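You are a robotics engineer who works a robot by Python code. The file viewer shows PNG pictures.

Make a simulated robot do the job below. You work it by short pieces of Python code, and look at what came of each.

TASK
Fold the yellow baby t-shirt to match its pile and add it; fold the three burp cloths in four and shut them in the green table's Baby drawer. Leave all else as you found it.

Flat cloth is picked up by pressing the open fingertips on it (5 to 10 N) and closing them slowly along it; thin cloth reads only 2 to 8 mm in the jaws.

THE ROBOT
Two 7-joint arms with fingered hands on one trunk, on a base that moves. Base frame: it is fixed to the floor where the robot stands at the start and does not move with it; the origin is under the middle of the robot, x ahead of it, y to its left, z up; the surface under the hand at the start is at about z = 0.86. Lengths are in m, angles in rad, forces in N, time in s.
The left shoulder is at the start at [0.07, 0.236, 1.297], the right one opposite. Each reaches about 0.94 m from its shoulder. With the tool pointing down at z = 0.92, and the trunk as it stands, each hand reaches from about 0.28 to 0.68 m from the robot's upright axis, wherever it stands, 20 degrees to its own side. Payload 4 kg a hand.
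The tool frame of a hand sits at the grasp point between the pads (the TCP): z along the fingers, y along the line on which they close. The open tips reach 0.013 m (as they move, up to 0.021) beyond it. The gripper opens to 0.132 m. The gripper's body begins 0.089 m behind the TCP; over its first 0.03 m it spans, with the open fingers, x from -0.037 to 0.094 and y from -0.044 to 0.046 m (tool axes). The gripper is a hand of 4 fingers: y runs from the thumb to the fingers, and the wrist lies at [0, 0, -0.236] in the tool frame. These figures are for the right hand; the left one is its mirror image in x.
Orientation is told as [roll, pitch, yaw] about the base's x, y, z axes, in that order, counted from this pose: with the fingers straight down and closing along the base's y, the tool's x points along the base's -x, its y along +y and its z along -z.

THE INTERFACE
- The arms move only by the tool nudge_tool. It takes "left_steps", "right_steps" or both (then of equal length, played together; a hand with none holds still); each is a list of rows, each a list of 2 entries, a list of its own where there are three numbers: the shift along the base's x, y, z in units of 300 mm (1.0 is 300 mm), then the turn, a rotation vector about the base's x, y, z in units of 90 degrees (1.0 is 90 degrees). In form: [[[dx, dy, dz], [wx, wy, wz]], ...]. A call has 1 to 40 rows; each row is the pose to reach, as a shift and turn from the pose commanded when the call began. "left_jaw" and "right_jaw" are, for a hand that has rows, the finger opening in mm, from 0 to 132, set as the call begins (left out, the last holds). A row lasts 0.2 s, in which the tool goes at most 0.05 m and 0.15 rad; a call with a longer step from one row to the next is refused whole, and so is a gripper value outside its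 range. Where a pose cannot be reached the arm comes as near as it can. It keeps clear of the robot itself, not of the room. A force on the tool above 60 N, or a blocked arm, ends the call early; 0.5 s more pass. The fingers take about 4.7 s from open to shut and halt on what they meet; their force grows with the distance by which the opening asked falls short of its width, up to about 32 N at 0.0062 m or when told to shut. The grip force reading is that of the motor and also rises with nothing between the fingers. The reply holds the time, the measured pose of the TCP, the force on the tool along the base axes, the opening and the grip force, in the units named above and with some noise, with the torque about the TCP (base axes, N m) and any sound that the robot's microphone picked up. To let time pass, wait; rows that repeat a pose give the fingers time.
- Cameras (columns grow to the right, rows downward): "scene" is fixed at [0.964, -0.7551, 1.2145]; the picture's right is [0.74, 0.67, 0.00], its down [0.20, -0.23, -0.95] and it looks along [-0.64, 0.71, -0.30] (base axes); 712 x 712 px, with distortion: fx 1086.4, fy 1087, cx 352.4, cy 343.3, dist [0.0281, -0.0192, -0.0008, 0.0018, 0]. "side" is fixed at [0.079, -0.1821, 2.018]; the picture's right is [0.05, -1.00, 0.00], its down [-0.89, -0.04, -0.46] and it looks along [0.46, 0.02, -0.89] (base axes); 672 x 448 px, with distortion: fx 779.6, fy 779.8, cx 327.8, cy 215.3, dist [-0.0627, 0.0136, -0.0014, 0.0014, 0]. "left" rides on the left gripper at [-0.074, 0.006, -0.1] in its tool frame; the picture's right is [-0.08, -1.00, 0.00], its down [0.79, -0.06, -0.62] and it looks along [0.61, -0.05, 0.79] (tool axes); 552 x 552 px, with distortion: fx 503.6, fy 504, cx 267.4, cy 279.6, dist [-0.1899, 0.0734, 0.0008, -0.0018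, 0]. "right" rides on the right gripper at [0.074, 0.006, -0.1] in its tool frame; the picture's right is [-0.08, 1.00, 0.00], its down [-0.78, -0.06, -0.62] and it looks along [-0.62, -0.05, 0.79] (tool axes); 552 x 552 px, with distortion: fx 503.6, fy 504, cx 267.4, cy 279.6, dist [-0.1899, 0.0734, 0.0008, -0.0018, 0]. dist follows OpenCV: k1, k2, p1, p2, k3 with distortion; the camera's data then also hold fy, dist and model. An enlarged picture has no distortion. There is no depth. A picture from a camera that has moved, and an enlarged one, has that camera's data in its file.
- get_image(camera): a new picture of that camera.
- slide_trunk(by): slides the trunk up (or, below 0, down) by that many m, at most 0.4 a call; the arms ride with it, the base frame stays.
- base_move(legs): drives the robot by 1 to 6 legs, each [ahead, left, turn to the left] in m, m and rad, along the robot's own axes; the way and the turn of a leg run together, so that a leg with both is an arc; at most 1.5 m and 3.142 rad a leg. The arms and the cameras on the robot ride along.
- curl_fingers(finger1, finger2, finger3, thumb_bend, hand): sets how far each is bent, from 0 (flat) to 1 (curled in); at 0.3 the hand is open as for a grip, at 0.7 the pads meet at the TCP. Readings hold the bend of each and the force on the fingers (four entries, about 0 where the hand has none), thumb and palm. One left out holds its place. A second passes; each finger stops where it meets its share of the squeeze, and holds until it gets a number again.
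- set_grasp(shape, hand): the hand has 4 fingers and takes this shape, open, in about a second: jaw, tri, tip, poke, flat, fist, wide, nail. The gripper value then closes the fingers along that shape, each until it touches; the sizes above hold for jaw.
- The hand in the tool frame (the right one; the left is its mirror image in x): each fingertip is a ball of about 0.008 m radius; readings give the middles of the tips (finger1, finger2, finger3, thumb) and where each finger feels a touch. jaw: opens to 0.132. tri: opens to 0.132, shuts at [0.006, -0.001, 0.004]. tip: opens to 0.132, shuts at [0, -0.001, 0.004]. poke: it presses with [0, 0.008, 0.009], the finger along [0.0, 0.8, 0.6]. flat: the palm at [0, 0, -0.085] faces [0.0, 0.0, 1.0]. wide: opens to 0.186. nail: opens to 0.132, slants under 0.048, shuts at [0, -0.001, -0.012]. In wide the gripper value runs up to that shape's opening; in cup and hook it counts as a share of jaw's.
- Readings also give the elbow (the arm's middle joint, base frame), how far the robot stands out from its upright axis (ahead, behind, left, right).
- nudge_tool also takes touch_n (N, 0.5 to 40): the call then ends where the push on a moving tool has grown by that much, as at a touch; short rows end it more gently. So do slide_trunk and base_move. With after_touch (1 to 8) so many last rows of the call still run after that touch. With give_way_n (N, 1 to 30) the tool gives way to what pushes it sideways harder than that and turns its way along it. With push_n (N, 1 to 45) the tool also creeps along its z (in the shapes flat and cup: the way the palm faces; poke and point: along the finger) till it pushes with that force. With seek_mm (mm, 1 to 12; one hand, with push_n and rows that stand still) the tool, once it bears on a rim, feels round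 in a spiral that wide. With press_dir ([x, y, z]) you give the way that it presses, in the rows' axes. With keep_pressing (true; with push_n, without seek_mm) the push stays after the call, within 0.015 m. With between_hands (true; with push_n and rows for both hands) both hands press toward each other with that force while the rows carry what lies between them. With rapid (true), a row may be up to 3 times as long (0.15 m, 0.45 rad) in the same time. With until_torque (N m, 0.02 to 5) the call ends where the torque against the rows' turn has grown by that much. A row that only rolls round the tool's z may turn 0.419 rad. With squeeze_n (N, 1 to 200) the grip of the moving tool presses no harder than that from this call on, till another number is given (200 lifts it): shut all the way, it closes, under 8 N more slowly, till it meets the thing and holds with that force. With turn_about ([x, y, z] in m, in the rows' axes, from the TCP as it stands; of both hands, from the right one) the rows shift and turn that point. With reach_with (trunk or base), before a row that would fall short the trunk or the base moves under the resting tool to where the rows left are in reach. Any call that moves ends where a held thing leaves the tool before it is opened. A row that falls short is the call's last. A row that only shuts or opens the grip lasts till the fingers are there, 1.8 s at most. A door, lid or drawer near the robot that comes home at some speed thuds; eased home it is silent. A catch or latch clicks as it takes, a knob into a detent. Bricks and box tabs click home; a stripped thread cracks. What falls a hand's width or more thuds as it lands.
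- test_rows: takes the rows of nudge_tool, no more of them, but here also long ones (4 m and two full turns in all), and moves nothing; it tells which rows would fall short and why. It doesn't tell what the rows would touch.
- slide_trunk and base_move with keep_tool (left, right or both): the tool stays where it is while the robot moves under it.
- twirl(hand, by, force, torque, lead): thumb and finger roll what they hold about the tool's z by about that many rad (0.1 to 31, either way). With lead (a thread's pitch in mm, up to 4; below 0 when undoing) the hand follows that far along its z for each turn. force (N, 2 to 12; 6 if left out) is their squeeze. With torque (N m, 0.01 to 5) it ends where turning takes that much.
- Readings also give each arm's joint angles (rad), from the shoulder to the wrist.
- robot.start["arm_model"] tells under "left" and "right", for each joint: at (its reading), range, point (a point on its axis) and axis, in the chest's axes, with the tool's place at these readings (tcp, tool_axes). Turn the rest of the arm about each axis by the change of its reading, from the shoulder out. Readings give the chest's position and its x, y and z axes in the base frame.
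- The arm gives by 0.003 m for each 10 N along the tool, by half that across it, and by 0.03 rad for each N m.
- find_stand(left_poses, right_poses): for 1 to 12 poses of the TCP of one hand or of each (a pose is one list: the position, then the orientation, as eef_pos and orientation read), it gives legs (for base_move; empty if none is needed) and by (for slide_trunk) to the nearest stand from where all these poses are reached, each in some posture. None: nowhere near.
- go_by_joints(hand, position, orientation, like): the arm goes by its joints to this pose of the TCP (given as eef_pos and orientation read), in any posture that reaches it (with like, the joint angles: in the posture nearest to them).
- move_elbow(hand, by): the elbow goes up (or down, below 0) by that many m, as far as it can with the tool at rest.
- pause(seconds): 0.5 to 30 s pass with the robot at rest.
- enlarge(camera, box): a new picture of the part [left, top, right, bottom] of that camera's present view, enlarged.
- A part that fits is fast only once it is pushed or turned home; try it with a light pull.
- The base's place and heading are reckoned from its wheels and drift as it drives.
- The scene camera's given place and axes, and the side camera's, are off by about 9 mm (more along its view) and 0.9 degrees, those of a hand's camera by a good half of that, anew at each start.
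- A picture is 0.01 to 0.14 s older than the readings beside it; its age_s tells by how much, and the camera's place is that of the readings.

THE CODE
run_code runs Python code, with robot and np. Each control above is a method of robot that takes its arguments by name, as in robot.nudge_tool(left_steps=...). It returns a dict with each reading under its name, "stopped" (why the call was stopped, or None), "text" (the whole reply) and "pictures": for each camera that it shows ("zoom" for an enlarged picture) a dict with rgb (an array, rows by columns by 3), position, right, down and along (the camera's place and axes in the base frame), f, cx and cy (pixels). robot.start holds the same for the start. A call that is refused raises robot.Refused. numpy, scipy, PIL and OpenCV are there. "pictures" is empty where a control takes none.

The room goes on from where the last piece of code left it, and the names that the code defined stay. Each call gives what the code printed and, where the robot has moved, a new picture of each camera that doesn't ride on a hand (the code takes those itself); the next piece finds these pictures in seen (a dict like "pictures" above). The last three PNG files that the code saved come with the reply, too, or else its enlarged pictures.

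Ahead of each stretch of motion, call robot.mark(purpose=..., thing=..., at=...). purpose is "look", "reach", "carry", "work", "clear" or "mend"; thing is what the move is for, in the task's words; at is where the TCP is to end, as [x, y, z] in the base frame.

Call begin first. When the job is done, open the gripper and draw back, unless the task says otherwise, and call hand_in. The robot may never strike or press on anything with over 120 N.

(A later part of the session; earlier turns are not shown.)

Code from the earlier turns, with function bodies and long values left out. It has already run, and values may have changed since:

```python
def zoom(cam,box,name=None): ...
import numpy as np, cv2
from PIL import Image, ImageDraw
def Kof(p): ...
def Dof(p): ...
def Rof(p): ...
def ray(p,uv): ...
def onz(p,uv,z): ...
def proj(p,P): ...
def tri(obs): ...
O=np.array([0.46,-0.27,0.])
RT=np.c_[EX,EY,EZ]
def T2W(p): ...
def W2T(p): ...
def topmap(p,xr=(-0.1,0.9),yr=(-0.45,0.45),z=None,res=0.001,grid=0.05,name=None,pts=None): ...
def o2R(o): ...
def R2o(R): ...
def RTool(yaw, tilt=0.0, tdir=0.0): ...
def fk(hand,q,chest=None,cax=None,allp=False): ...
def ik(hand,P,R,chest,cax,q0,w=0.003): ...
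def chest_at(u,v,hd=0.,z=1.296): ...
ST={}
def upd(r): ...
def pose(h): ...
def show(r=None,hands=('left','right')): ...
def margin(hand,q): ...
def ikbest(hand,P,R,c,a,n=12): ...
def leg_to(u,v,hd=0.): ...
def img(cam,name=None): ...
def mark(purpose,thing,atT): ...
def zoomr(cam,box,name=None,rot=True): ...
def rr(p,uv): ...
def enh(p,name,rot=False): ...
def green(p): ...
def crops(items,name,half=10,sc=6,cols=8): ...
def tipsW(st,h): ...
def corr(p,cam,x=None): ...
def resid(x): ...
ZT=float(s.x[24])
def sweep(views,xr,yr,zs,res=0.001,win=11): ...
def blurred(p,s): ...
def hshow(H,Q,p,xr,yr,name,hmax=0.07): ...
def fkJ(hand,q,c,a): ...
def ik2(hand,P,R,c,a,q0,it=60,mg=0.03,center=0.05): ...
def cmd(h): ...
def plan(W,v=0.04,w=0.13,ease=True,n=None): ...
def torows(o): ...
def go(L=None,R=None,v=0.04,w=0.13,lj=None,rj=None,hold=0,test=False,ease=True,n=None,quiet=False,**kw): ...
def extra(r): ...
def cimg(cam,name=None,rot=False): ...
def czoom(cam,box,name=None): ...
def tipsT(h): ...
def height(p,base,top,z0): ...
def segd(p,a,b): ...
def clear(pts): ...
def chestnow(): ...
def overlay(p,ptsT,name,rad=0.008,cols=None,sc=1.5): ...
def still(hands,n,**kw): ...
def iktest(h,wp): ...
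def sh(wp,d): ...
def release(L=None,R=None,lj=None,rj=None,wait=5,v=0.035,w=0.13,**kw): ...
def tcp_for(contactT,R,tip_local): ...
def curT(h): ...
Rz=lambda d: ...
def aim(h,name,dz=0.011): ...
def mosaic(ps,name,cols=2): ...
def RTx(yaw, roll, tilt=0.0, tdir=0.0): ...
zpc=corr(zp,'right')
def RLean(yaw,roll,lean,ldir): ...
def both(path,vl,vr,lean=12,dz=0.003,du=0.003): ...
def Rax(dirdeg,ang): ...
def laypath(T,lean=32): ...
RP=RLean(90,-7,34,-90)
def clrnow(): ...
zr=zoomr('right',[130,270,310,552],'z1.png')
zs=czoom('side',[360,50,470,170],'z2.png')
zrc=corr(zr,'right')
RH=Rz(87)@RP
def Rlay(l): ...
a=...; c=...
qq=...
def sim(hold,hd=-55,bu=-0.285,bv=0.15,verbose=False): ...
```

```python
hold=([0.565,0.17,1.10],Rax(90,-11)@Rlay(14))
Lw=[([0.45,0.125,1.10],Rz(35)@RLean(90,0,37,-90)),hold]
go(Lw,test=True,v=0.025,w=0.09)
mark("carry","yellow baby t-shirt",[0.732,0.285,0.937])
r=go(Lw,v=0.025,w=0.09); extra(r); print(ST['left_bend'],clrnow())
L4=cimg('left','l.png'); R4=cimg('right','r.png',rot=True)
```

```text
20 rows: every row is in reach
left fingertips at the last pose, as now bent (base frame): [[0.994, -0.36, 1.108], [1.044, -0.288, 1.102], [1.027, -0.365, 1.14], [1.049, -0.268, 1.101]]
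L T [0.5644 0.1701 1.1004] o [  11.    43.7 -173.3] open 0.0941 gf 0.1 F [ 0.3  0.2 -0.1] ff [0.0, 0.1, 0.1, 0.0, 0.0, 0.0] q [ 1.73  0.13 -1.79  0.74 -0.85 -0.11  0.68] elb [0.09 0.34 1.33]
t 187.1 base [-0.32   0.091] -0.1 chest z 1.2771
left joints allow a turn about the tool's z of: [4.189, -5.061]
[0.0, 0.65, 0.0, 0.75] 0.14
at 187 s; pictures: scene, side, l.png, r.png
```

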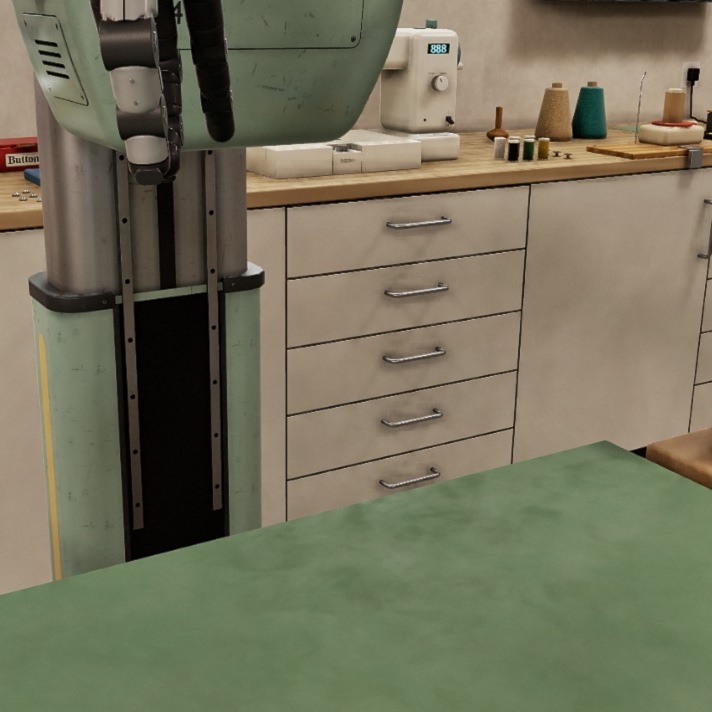

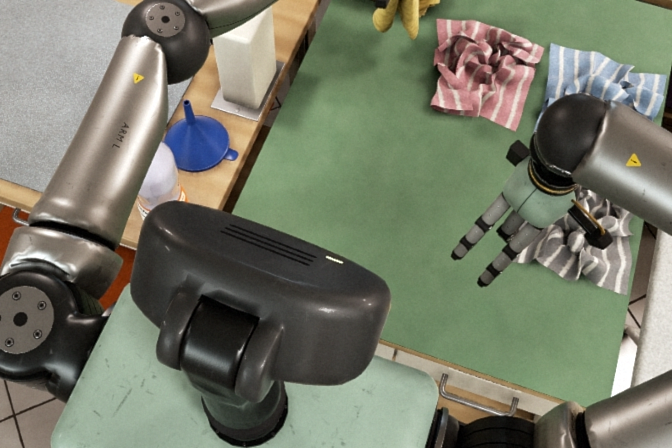

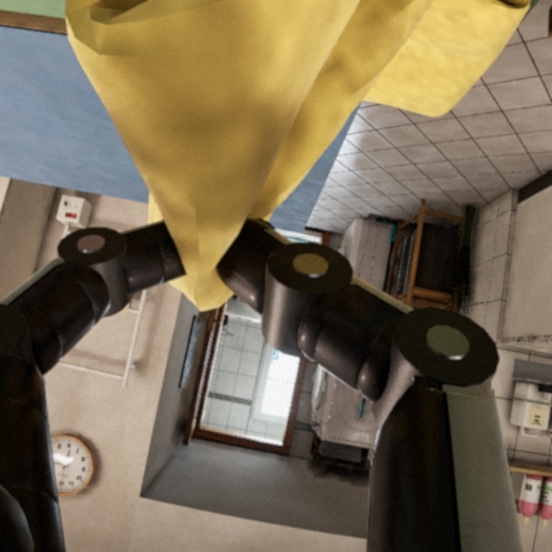

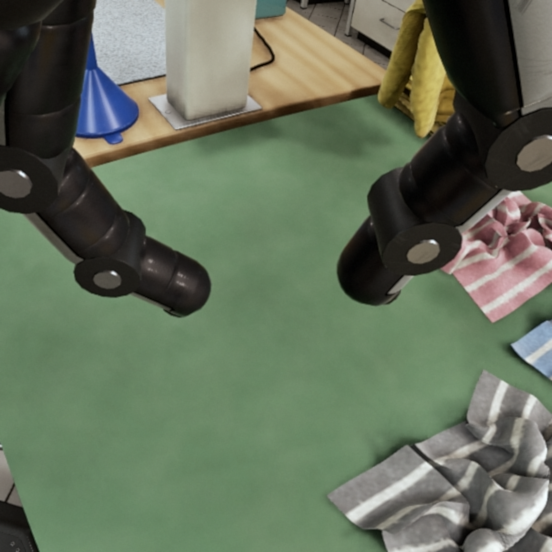

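```python
Lb=L4; zLb=czoom('left',[330,0,552,222])
lg=leg_to(-0.292,0.15,-55); print(lg)
r=upd(robot.base_move(legs=[lg],keep_tool='left')); show(r); extra(r); print(ST['left_bend'],clrnow())
L4=cimg('left','l.png'); R4=cimg('right','r.png',rot=True); zLa=czoom('left',[330,0,552,222])
```

```text
[-0.002929504560546011, 0.06809192624597064, -0.9574010736799341]
L T [0.5632 0.1927 1.0994] o [  11.2   43.6 -171.6] open 0.0941 gf 0.1 F [0.6 0.3 0. ] ff [0.1, 0.0, 0.0, 0.0, 0.1, 0.0] q [ 2.02  1.74 -1.75  1.81 -1.28 -0.58  0.9 ] elb [0.2  0.46 1.26]
R T [-0.1982 -0.3272  1.1385] o [-7.5 -3.7  7. ] open 0.034 gf 0.1 F [0.  0.2 0.1] ff [0.1, 0.0, 0.0, 0.1, 0.1, 0.0] q [ 2.49  0.77 -2.08  2.25 -1.29  0.45  0.35] elb [-0.51 -0.32  1.48]
t 196.2 base [-0.292  0.154] -53.4 chest z 1.2763

[0.0, 0.65, 0.0, 0.75] 0.069
at 197 s; pictures: scene, side, l.png, r.png
```

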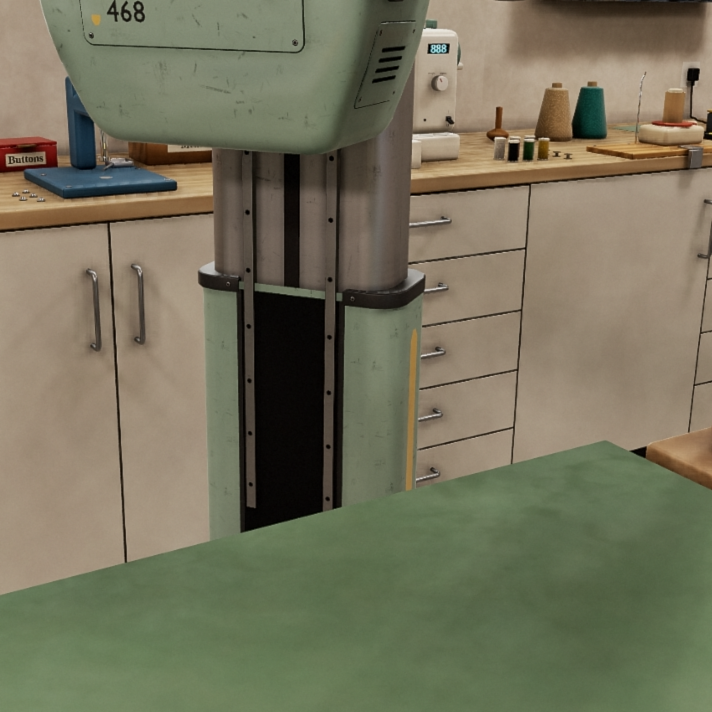

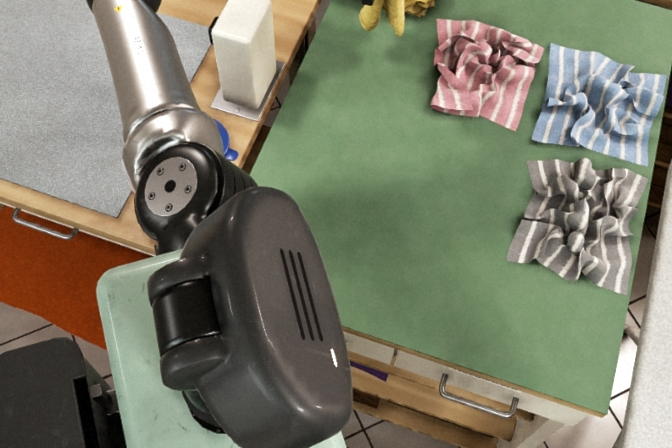

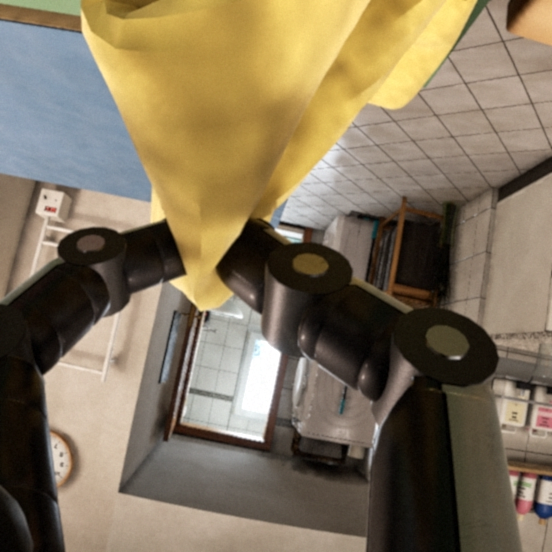

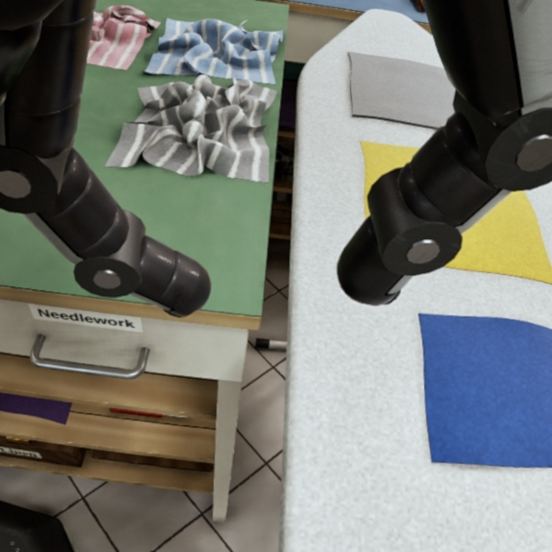

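```python
zr=zoomr('right',[260,200,480,552],'z1.png')
known={'greyNL':[0.198,-0.1325,0.8594],'pinkNR':[0.4514,-0.09,0.8592],'blueNL':[0.4342,-0.1203,0.8684],'tNR':[0.0064,-0.3355,ZT]}
crops([(R4,proj(R4,T2W(v))[0],k) for k,v in known.items()],'c.png',half=12,sc=8,cols=4)
print({k:np.round(proj(R4,T2W(v))[0],1) for k,v in known.items()})
# far features, before and after
for a,b in (((143,496),(120,491)),((185,441),(166,439)),((127,383),(104,379)),((423,201),(403,197))):
    d1=W2T(ray(Lb,a)[0]+O); d2=W2T(ray(L4,b)[0]+O); print(np.round(np.degrees([np.arctan2(d1[1],d1[0]),np.arctan2(d2[1],d2[0])]),2))
print(W2T(Lb['position']),W2T(L4['position']))
mosaic([zLb,zLa],'h.png')
```

```text
{'greyNL': array([446.1, 383.7]), 'pinkNR': array([425.5, 480.8]), 'blueNL': array([409.7, 479.7]), 'tNR': array([289.5, 238.1])}
[-8.21 -9.12]
[-4.82 -5.27]
[-12.37 -13.26]
[17.01 16.24]
[0.44313556 0.16925328 1.12138376] [0.44221692 0.18832464 1.1203813 ]
at 198 s; pictures: z1.png, c.png, h.png
```

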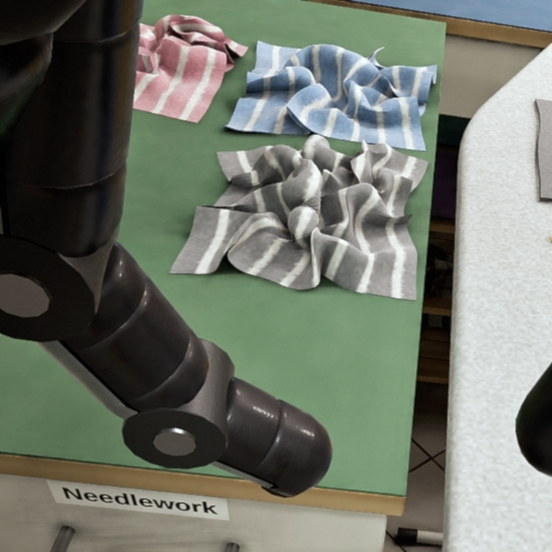

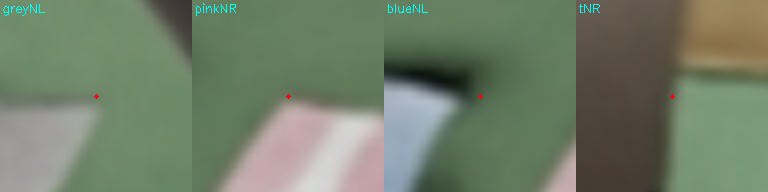

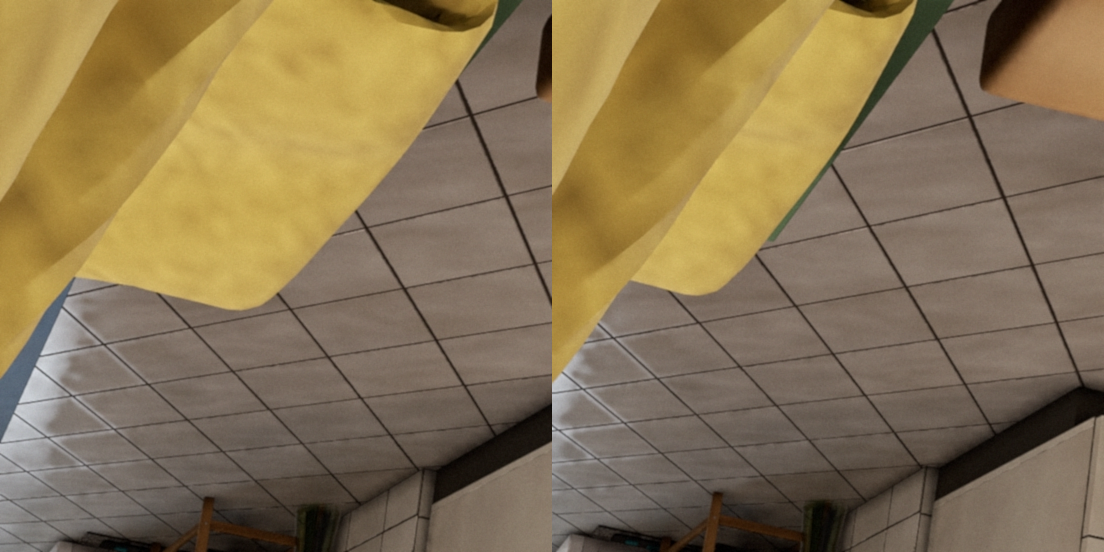

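```python
print('table far-left',W2T(onz(zLa,[[220,241],[399,0]],ZT)))
for z in (0.91,0.915,0.92):
    print(z,'after',np.round(W2T(onz(zLa,[[157,294],[80,282],[358,12],[255,180]],z)),3).tolist())
    print(z,'before',np.round(W2T(onz(zLb,[[247,308],[76,277],[487,22],[380,185]],z)),3).tolist())
print(tri([(zLb,[247,308]),(zpc,rr(zpc,[190,67]))]),W2T(tri([(zLb,[247,308]),(zpc,rr(zpc,[190,67]))])[0]))
print(W2T(tri([(zLb,[487,22]),(zpc,rr(zpc,[57,210]))])[0]))
Lw=[([0.66,0.16,1.11],Rax(90,-4)@Rlay(10)),([0.727,0.145,1.098],Rlay(8)),([0.729,0.175,1.065],Rlay(14)),([0.731,0.235,1.01],Rlay(24)),([0.733,0.28,0.945],Rlay(34))]
iktest('left',Lw); r=go(Lw,test=True,v=0.02)
```

```text
table far-left [[0.84661387 0.31294668 0.85743075]
 [0.71490778 0.31286595 0.85743075]]
0.91 after [[0.805, 0.28, 0.91], [0.809, 0.253, 0.91], [0.666, 0.281, 0.91], [0.733, 0.285, 0.91]]
0.91 before [[0.809, 0.285, 0.91], [0.812, 0.222, 0.91], [0.667, 0.285, 0.91], [0.73, 0.293, 0.91]]
0.915 after [[0.797, 0.278, 0.915], [0.8, 0.251, 0.915], [0.661, 0.279, 0.915], [0.726, 0.283, 0.915]]
0.915 before [[0.8, 0.282, 0.915], [0.803, 0.22, 0.915], [0.662, 0.283, 0.915], [0.723, 0.29, 0.915]]
0.92 after [[0.788, 0.276, 0.92], [0.791, 0.25, 0.92], [0.656, 0.277, 0.92], [0.719, 0.281, 0.92]]
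0.92 before [[0.792, 0.279, 0.92], [0.794, 0.219, 0.92], [0.657, 0.28, 0.92], [0.716, 0.287, 0.92]]
(array([ 1.29325954, -0.22942241,  0.92149633]), [np.float64(0.0015145384042544795), np.float64(0.001514538404254004)]) [0.78645433 0.27831202 0.92149633]
[0.65682206 0.28238823 0.91810242]
l [0.66 0.16 1.11] err 0.0 0.0 [ 2.04  1.37 -1.87  1.2  -1.21 -0.37  0.69] mg 0.25 elb [0.26 0.36 1.31] clr 0.133
l [0.727 0.145 1.098] err 0.0 0.0 [ 1.87  0.98 -1.94  0.47 -1.11 -0.03  0.44] mg 0.35 elb [0.28 0.23 1.33] clr 0.179
l [0.729 0.175 1.065] err 0.0 0.0 [ 1.82  1.14 -1.88  0.59 -1.03  0.01  0.47] mg 0.44 elb [0.28 0.28 1.31] clr 0.159
l [0.731 0.235 1.01 ] err 0.0 0.0 [ 1.66  1.29 -1.83  0.61 -0.84  0.23  0.49] mg 0.57 elb [0.28 0.33 1.28] clr 0.129
l [0.733 0.28  0.945] err 0.0 0.0 [ 1.28  1.26 -1.78  0.37 -0.49  0.64  0.7 ] mg 0.34 elb [0.27 0.33 1.23] clr 0.094
21 rows: every row is in reach
left fingertips at the last pose, as now bent (base frame): [[1.19, -0.296, 0.995], [1.237, -0.23, 0.953], [1.232, -0.294, 1.014], [1.24, -0.213, 0.947]]
at 198 s; pictures: scene, side
```

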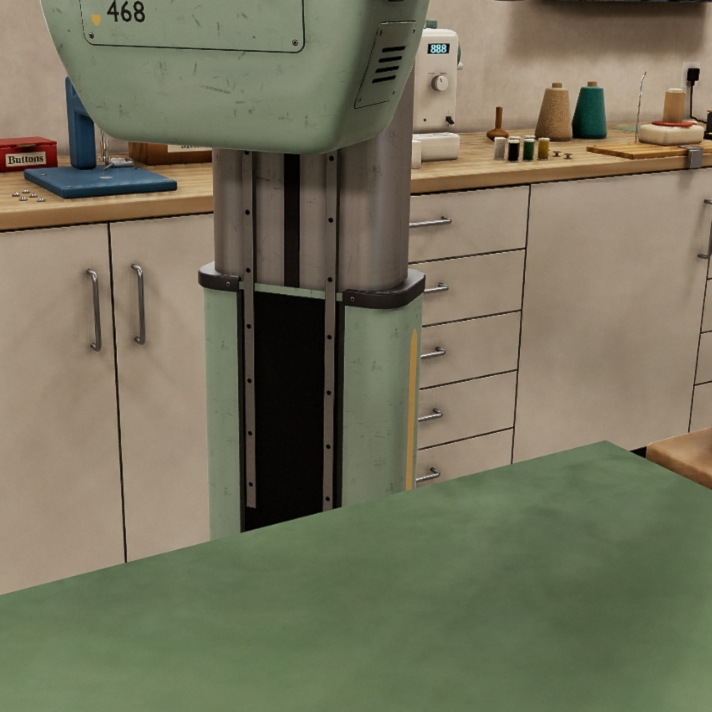

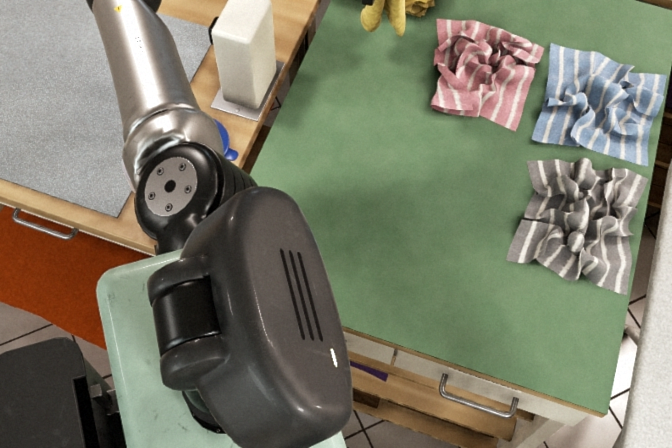

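```python
Lw=[([0.655,0.155,1.11],Rax(90,-4)@Rlay(10)),([0.722,0.136,1.098],Rlay(7))]
Rw=[([-0.03,-0.26,1.2],RTool(22,12,22)),([0.10,-0.16,1.24],RTool(35,16,32))]
iktest('right',Rw); go(Lw,Rw,test=True,v=0.03)
r=go(Lw,Rw,v=0.03); extra(r); print(clrnow())
R4=cimg('right','r.png',rot=True)
def zat(cam,p,PT,half,name=None,rot=False):
    uv=proj(p,T2W(PT))[0]; H,Wd=p['rgb'].shape[:2]
    x0=int(np.clip(uv[0]-half,0,Wd-2*half)); y0=int(np.clip(uv[1]-half,0,H-2*half))
    z=czoom(cam,[x0,y0,x0+2*half,y0+2*half])
    if name: Image.fromarray(z['rgb'][::-1,::-1] if rot else z['rgb']).save(name)
    return z
zr=zat('right',R4,[0.72,0.18,0.99],100,'z1.png',True)
```

```text
r [-0.03 -0.26  1.2 ] err 0.0 0.0 [ 2.39  0.42 -1.94  1.83 -1.1   0.68  0.21] mg 0.37 elb [-0.39 -0.3   1.51] clr 0.64
r [ 0.1  -0.16  1.24] err 0.0 0.0 [ 2.37  0.05 -1.86  1.48 -1.02  0.81  0.13] mg 0.45 elb [-0.28 -0.23  1.52] clr 0.638
14 rows: every row is in reach
left fingertips at the last pose, as now bent (base frame): [[1.134, -0.442, 1.1], [1.184, -0.367, 1.098], [1.172, -0.45, 1.124], [1.188, -0.348, 1.1]]
right fingertips at the last pose, as now bent (base frame): [[0.452, -0.362, 1.243], [0.501, -0.428, 1.234], [0.493, -0.348, 1.256], [0.517, -0.478, 1.236]]
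L T [0.7201 0.1349 1.0983] o [   1.2   34.  -178.5] open 0.0941 gf 0.1 F [ 0.5 -0.  -0.1] ff [0.1, 0.1, 0.1, 0.0, 0.1, 0.0] q [ 1.86  1.04 -1.79  0.59 -1.16 -0.2   0.44] elb [0.28 0.25 1.33]
R T [ 0.0982 -0.1607  1.2395] o [ -1.  -15.9  35.3] open 0.034 gf 0.0 F [ 0.2  0.1 -0.1] ff [0.1, 0.0, 0.1, 0.1, 0.1, 0.0] q [ 2.36  0.06 -1.82  1.5  -1.06  0.78  0.12] elb [-0.28 -0.24  1.52]
t 202.2 base [-0.292  0.154] -53.4 chest z 1.2758
left joints allow a turn about the tool's z of: [3.665, -2.967]
right joints allow a turn about the tool's z of: [2.967, -3.84]
0.172
at 202 s; pictures: scene, side, r.png, z1.png
```

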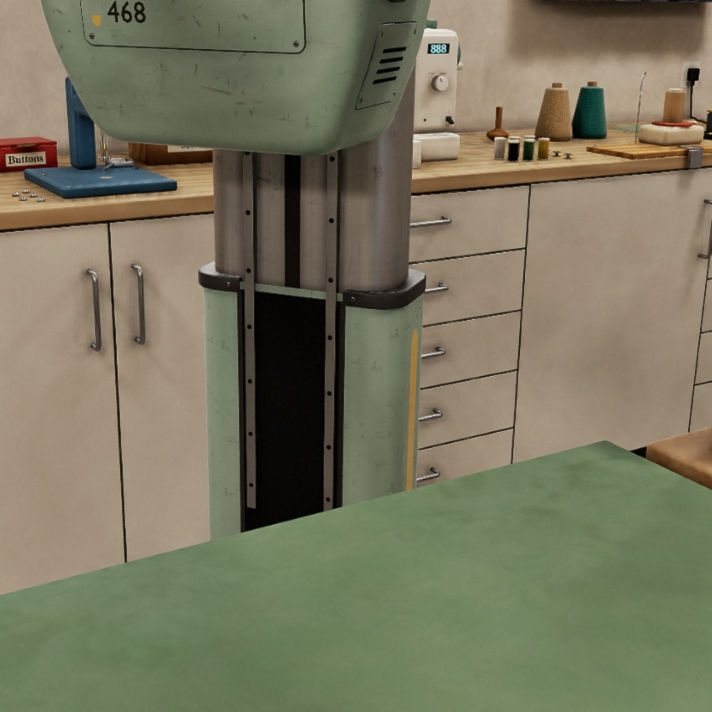

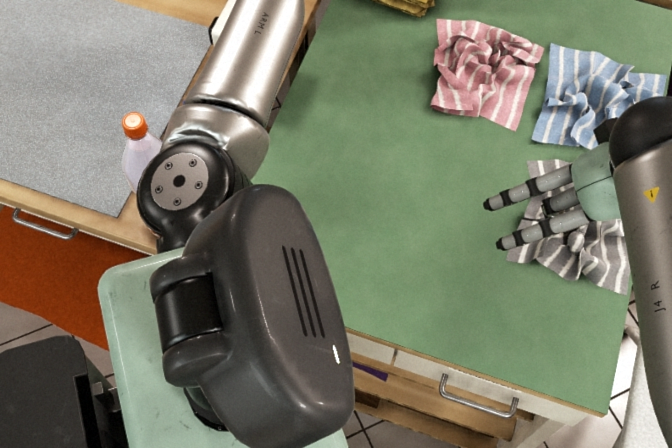

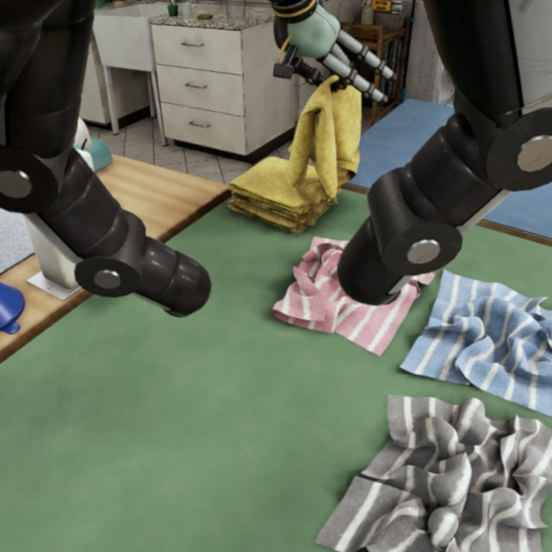

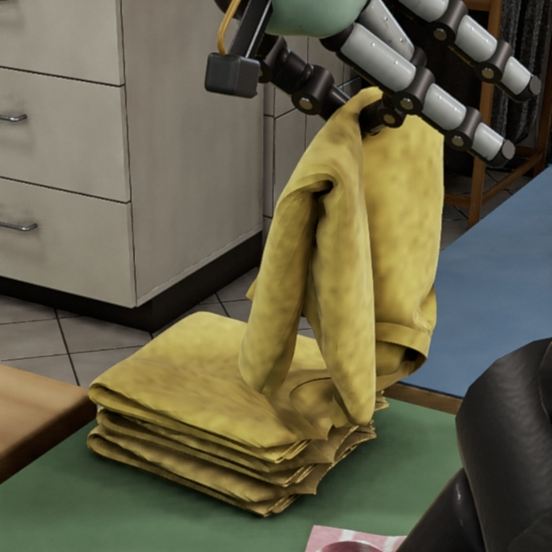

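```python
def onu(p,uv,u):
    d=W2T(ray(p,uv)[0]+O); o=W2T(p['position']); return o+d*(u-o[0])/d[0]
for n,px in (('hem near',[258,392]),('collar near',[365,425]),('fold near',[322,178]),('pile near shoulder',[272,452]),('pile near fold',[91,388]),('pile near neck',[327,438])):
    print(n,[np.round(onu(zr,rr(zr,px),u),3).tolist() for u in (0.65,0.665,0.68)])
print('collar far',[np.round(onu(zr,rr(zr,[420,368]),u),3).tolist() for u in (0.76,0.78,0.80)])
print('fold far',[np.round(onu(zr,rr(zr,[440,135]),u),3).tolist() for u in (0.76,0.78,0.80)])
print(np.round(W2T(onz(zr,[rr(zr,[265,517]),rr(zr,[313,525])],ZT+0.003)),4))
```

```text
hem near [[0.65, 0.151, 0.951], [0.665, 0.159, 0.942], [0.68, 0.168, 0.933]]
collar near [[0.65, 0.078, 0.947], [0.665, 0.085, 0.939], [0.68, 0.091, 0.93]]
fold near [[0.65, 0.111, 1.088], [0.665, 0.119, 1.082], [0.68, 0.127, 1.077]]
pile near shoulder [[0.65, 0.14, 0.912], [0.665, 0.149, 0.902], [0.68, 0.157, 0.893]]
pile near fold [[0.65, 0.279, 0.922], [0.665, 0.29, 0.913], [0.68, 0.302, 0.903]]
pile near neck [[0.65, 0.102, 0.932], [0.665, 0.11, 0.923], [0.68, 0.117, 0.914]]
collar far [[0.76, 0.091, 0.935], [0.78, 0.099, 0.925], [0.8, 0.107, 0.915]]
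fold far [[0.76, 0.09, 1.085], [0.78, 0.098, 1.079], [0.8, 0.106, 1.073]]
[[0.6529 0.1468 0.8604]
 [0.6599 0.115  0.8604]]
at 202 s; pictures: none, as the robot has not moved
```

```python
Lw=[([0.722,0.122,1.07],Rlay(8)),([0.723,0.155,1.056],Rlay(14)),([0.724,0.22,1.022],Rlay(24)),([0.725,0.262,0.977],Rlay(32)),([0.725,0.277,0.95],Rlay(36))]
go(Lw,test=True,v=0.016)
r=go(Lw,v=0.016); extra(r); print(clrnow())
R4=cimg('right'); zr=zat('right',R4,[0.72,0.21,0.94],75,'z1.png',True)
L4=cimg('left','l.png',rot=True)
```

```text
17 rows: every row is in reach
left fingertips at the last pose, as now bent (base frame): [[1.184, -0.294, 1.004], [1.23, -0.23, 0.959], [1.227, -0.292, 1.022], [1.233, -0.213, 0.951]]
L T [0.7257 0.277  0.9495] o [  34.2   26.5 -161.4] open 0.0931 gf 0.0 F [ 0.9  0.1 -0.2] ff [0.0, 0.1, 0.1, 0.0, 0.0, 0.1] q [ 1.27  1.34 -1.67  0.51 -0.54  0.58  0.67] elb [0.26 0.35 1.24]
t 206.8 base [-0.292  0.154] -53.4 chest z 1.2766
left joints allow a turn about the tool's z of: [4.189, -2.618]
0.097
at 207 s; pictures: scene, side, z1.png, l.png
```

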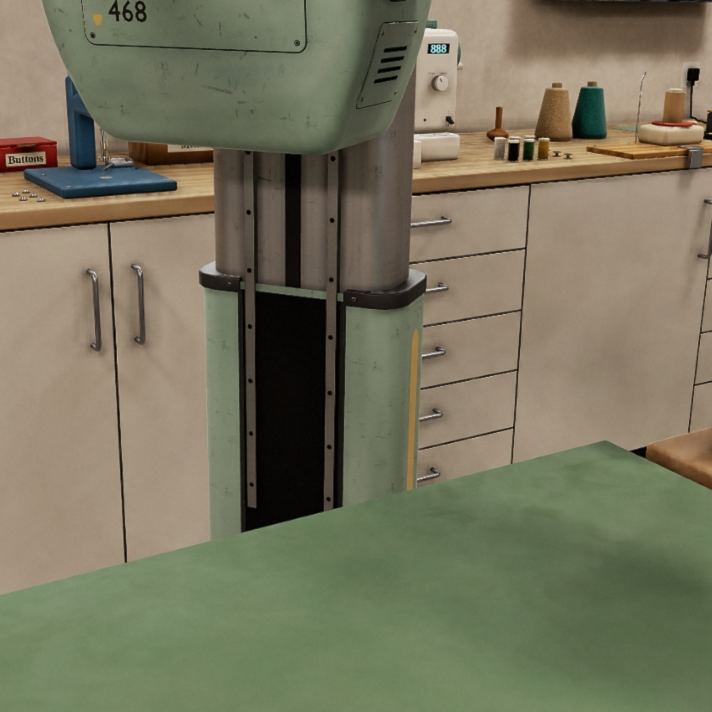

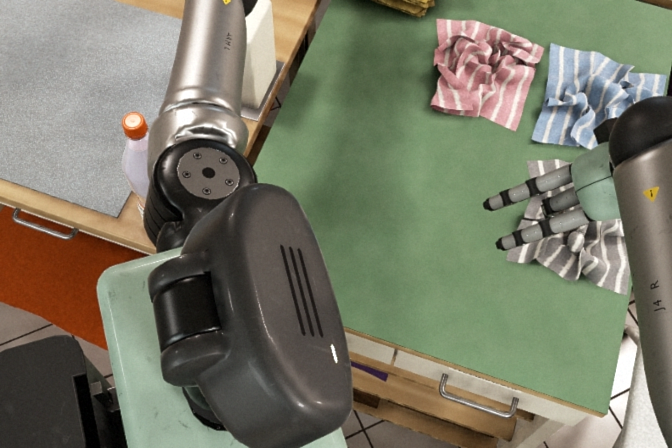

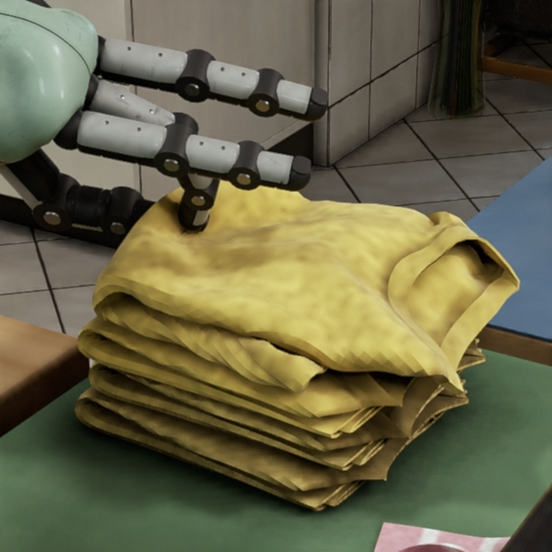

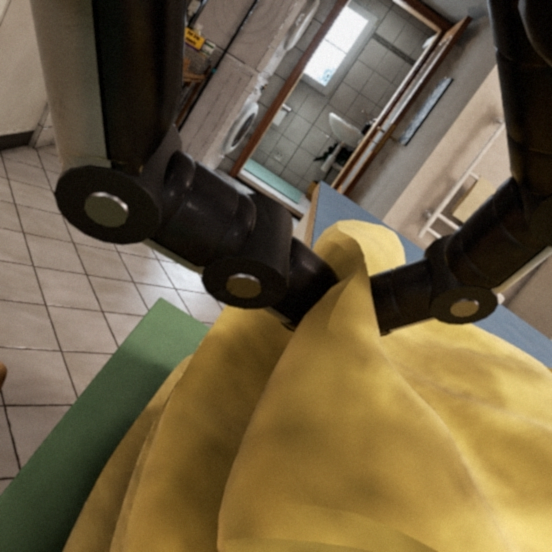

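```python
for n,px in (('fold near',[94,300]),('hem near',[300,388]),('neck near',[463,392]),('shoulder near',[385,372]),('pile top fold near',[79,342]),('pile shoulder',[312,414]),('pile neck',[402,403])):
    print(n,[np.round(onu(zr,rr(zr,px),u),3).tolist() for u in (0.645,0.66,0.675)])
for n,px in (('neck far',[519,283]),('shoulder far',[445,213])):
    print(n,[np.round(onu(zr,rr(zr,px),u),3).tolist() for u in (0.76,0.78,0.80)])
zs=czoom('side',[350,0,462,75],'z2.png')
```

```text
fold near [[0.645, 0.266, 0.947], [0.66, 0.277, 0.938], [0.675, 0.288, 0.929]]
hem near [[0.645, 0.152, 0.93], [0.66, 0.161, 0.92], [0.675, 0.169, 0.911]]
neck near [[0.645, 0.071, 0.949], [0.66, 0.078, 0.94], [0.675, 0.084, 0.932]]
shoulder near [[0.645, 0.109, 0.949], [0.66, 0.117, 0.94], [0.675, 0.124, 0.931]]
pile top fold near [[0.645, 0.276, 0.922], [0.66, 0.288, 0.913], [0.675, 0.3, 0.903]]
pile shoulder [[0.645, 0.146, 0.918], [0.66, 0.154, 0.908], [0.675, 0.163, 0.899]]
pile neck [[0.645, 0.1, 0.936], [0.66, 0.107, 0.927], [0.675, 0.115, 0.918]]
neck far [[0.76, 0.097, 0.948], [0.78, 0.105, 0.938], [0.8, 0.113, 0.928]]
shoulder far [[0.76, 0.138, 0.975], [0.78, 0.147, 0.966], [0.8, 0.157, 0.957]]
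at 207 s; pictures: z2.png
```

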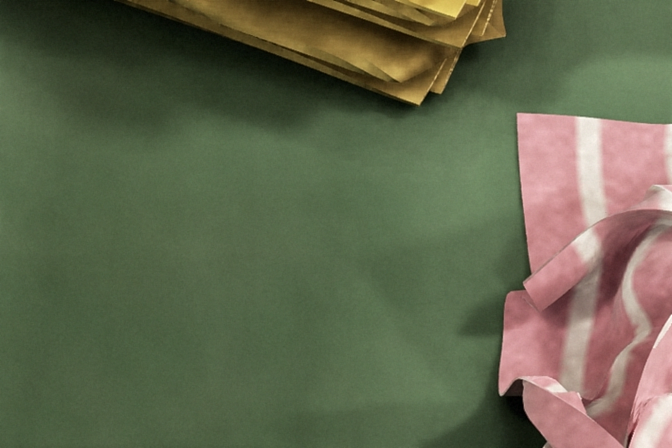

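```python
r=go([([0.725,0.292,0.944],Rlay(36))],v=0.008,quiet=True)
mark("clear","yellow baby t-shirt",[0.70,0.31,1.0])
r=upd(robot.curl_fingers(hand='left',finger2=0.58,thumb_bend=0.56)); r=upd(robot.pause(seconds=0.6)); print(ST['left_bend']); print(tipsT('left'))
R4=cimg('right'); zr=zat('right',R4,[0.72,0.21,0.94],75,'z1.png',True)
L4=cimg('left','l.png',rot=True)
```

```text
[0.0, 0.57, 0.0, 0.56]
[[0.69929861 0.2009647  0.99793694]
 [0.72810634 0.26472444 0.95550793]
 [0.73913231 0.21419427 1.01711256]
 [0.72576556 0.31754172 0.926661  ]]
at 210 s; pictures: scene, side, z1.png, l.png
```

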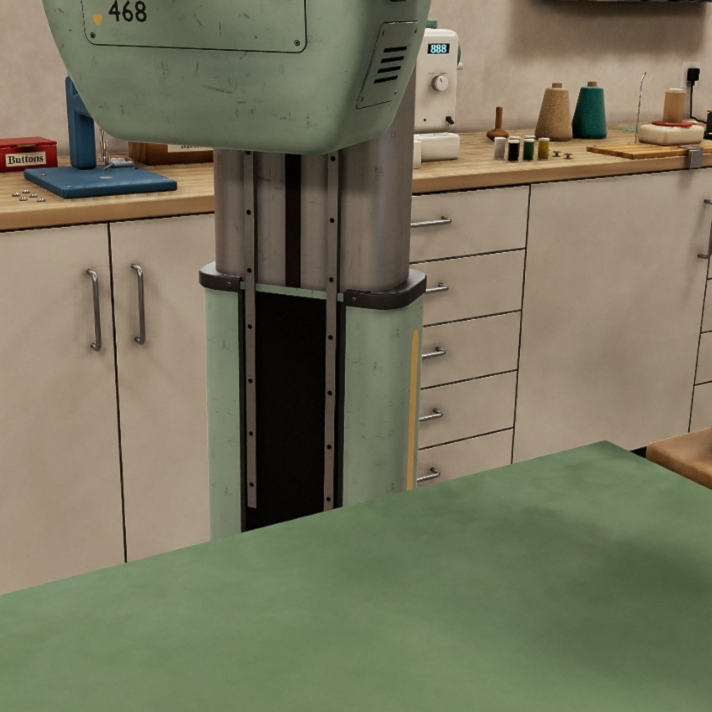

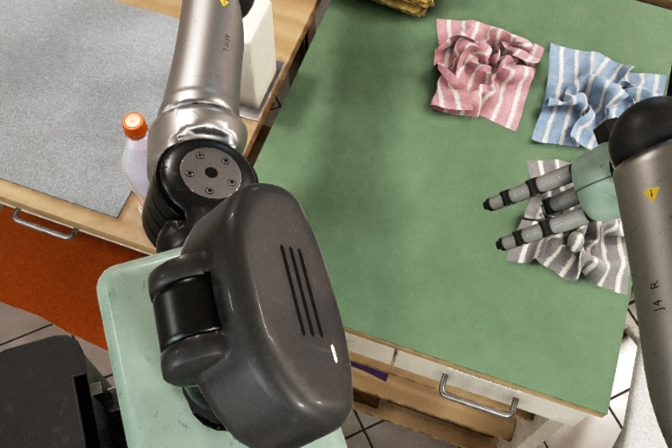

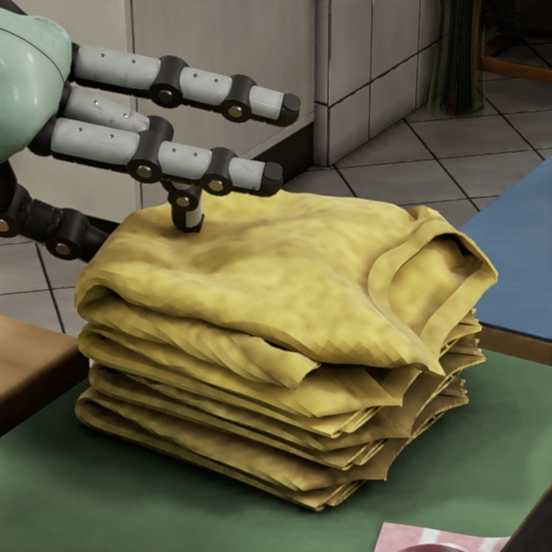

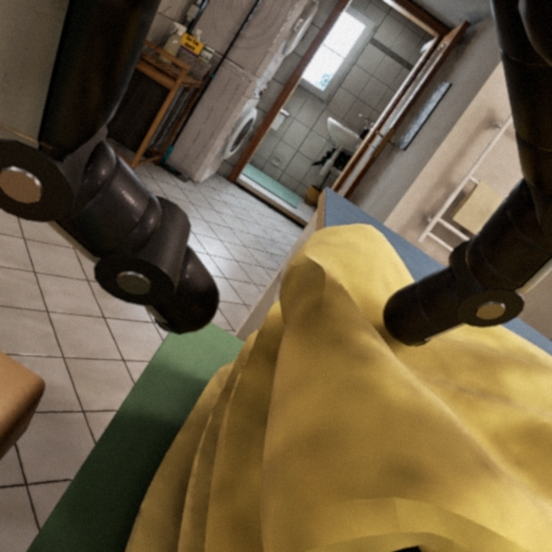

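```python
Lw=[([0.718,0.30,0.985],Rlay(32)),([0.67,0.25,1.06],Rlay(15)),([0.58,0.21,1.09],Rax(90,-3)@Rlay(10))]
iktest('left',Lw); go(Lw,test=True)
r=go(Lw,v=0.035); print(clrnow())
R4=cimg('right'); zr=zat('right',R4,[0.72,0.21,0.93],70,'z1.png',True)
L4=cimg('left','l.png',rot=True)
```

```text
l [0.718 0.3   0.985] err 0.0 0.0 [ 1.46  1.43 -1.7   0.62 -0.72  0.43  0.51] mg 0.58 elb [0.26 0.38 1.26] clr 0.103
l [0.67 0.25 1.06] err 0.0 0.0 [ 1.73  1.53 -1.57  1.1  -1.13 -0.22  0.49] mg 0.33 elb [0.25 0.41 1.28] clr 0.102
l [0.58 0.21 1.09] err 0.0 0.0 [ 1.67  1.65 -1.42  1.62 -1.35 -0.45  0.83] mg 0.12 elb [0.22 0.44 1.28] clr 0.09
8 rows: every row is in reach
left fingertips at the last pose, as now bent (base frame): [[1.021, -0.329, 1.096], [1.07, -0.265, 1.088], [1.058, -0.336, 1.121], [1.086, -0.206, 1.085]]
L T [0.5797 0.2098 1.0902] o [   5.3   36.2 -176. ] open 0.1261 gf 0.1 F [ 0.3  0.1 -0.4] ff [0.0, 0.0, 0.0, 0.1, 0.1, 0.1] q [ 1.74  1.65 -1.48  1.61 -1.36 -0.45  0.82] elb [0.22 0.44 1.28]
t 212.6 base [-0.292  0.154] -53.4 chest z 1.2764
0.089
at 213 s; pictures: scene, side, z1.png, l.png
```

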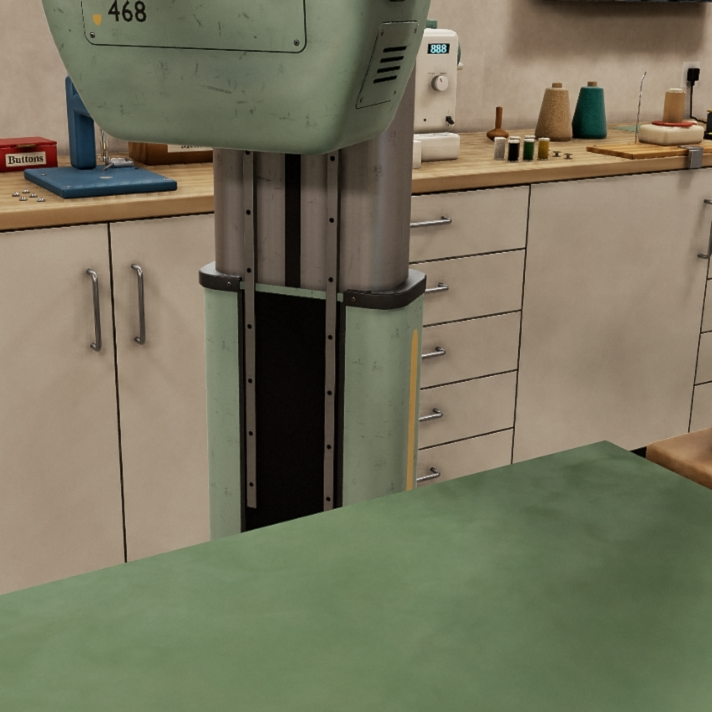

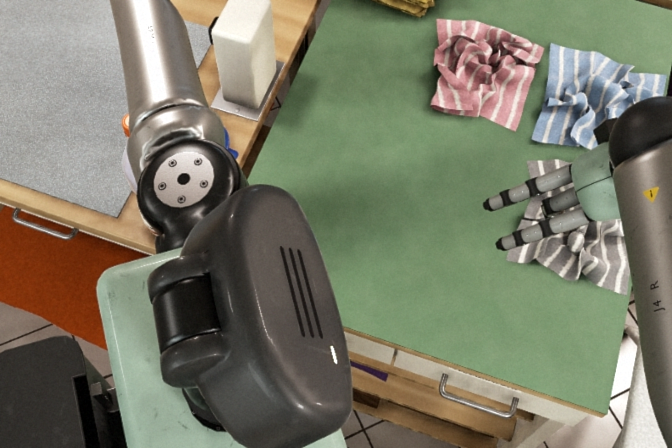

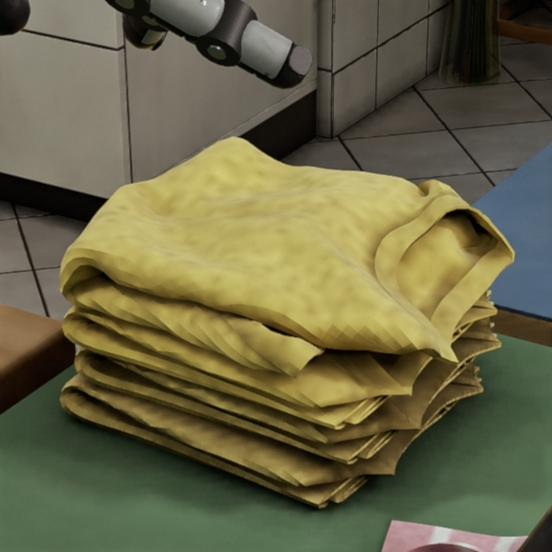

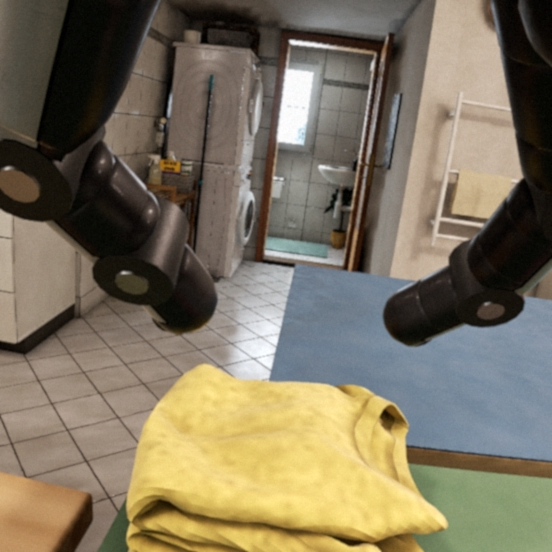

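```python
pts=(('far-left',[237,138],[205,365]),('far neck',[514,252],[409,425]),('near neck',[456,362],[447,527]),('far shoulder',[437,181],[352,385]),('near-left',[62,272],[128,498]),('pinch bump',[125,187],[160,402]),('neckline low',[376,265],[352,443]))
for n,a,b in pts:
    X,res=tri([(zr,rr(zr,a)),(L4,rr(L4,b))]); print(n,np.round(W2T(X),3),np.round(res,4))
topmap(zr,xr=(0.6,0.86),yr=(0.06,0.34),res=0.0004,z=0.947,name='m1.png',grid=0.02)
zl=czoom('left',[90,0,440,230]); topmap(zl,xr=(0.6,0.86),yr=(0.06,0.34),res=0.0004,z=0.947,name='m2.png',grid=0.02);
```

```text
far-left [0.776 0.265 0.966] [0.0026 0.0026]
far neck [0.777 0.116 0.94 ] [0.0021 0.0021]
near neck [0.692 0.103 0.926] [0.0017 0.0017]
far shoulder [0.785 0.161 0.962] [0.0024 0.0024]
near-left [0.649 0.276 0.948] [0.0019 0.0019]
pinch bump [0.702 0.277 0.971] [0.0031 0.0031]
neckline low [0.731 0.162 0.946] [0.0017 0.0017]
at 213 s; pictures: m1.png, m2.png
```

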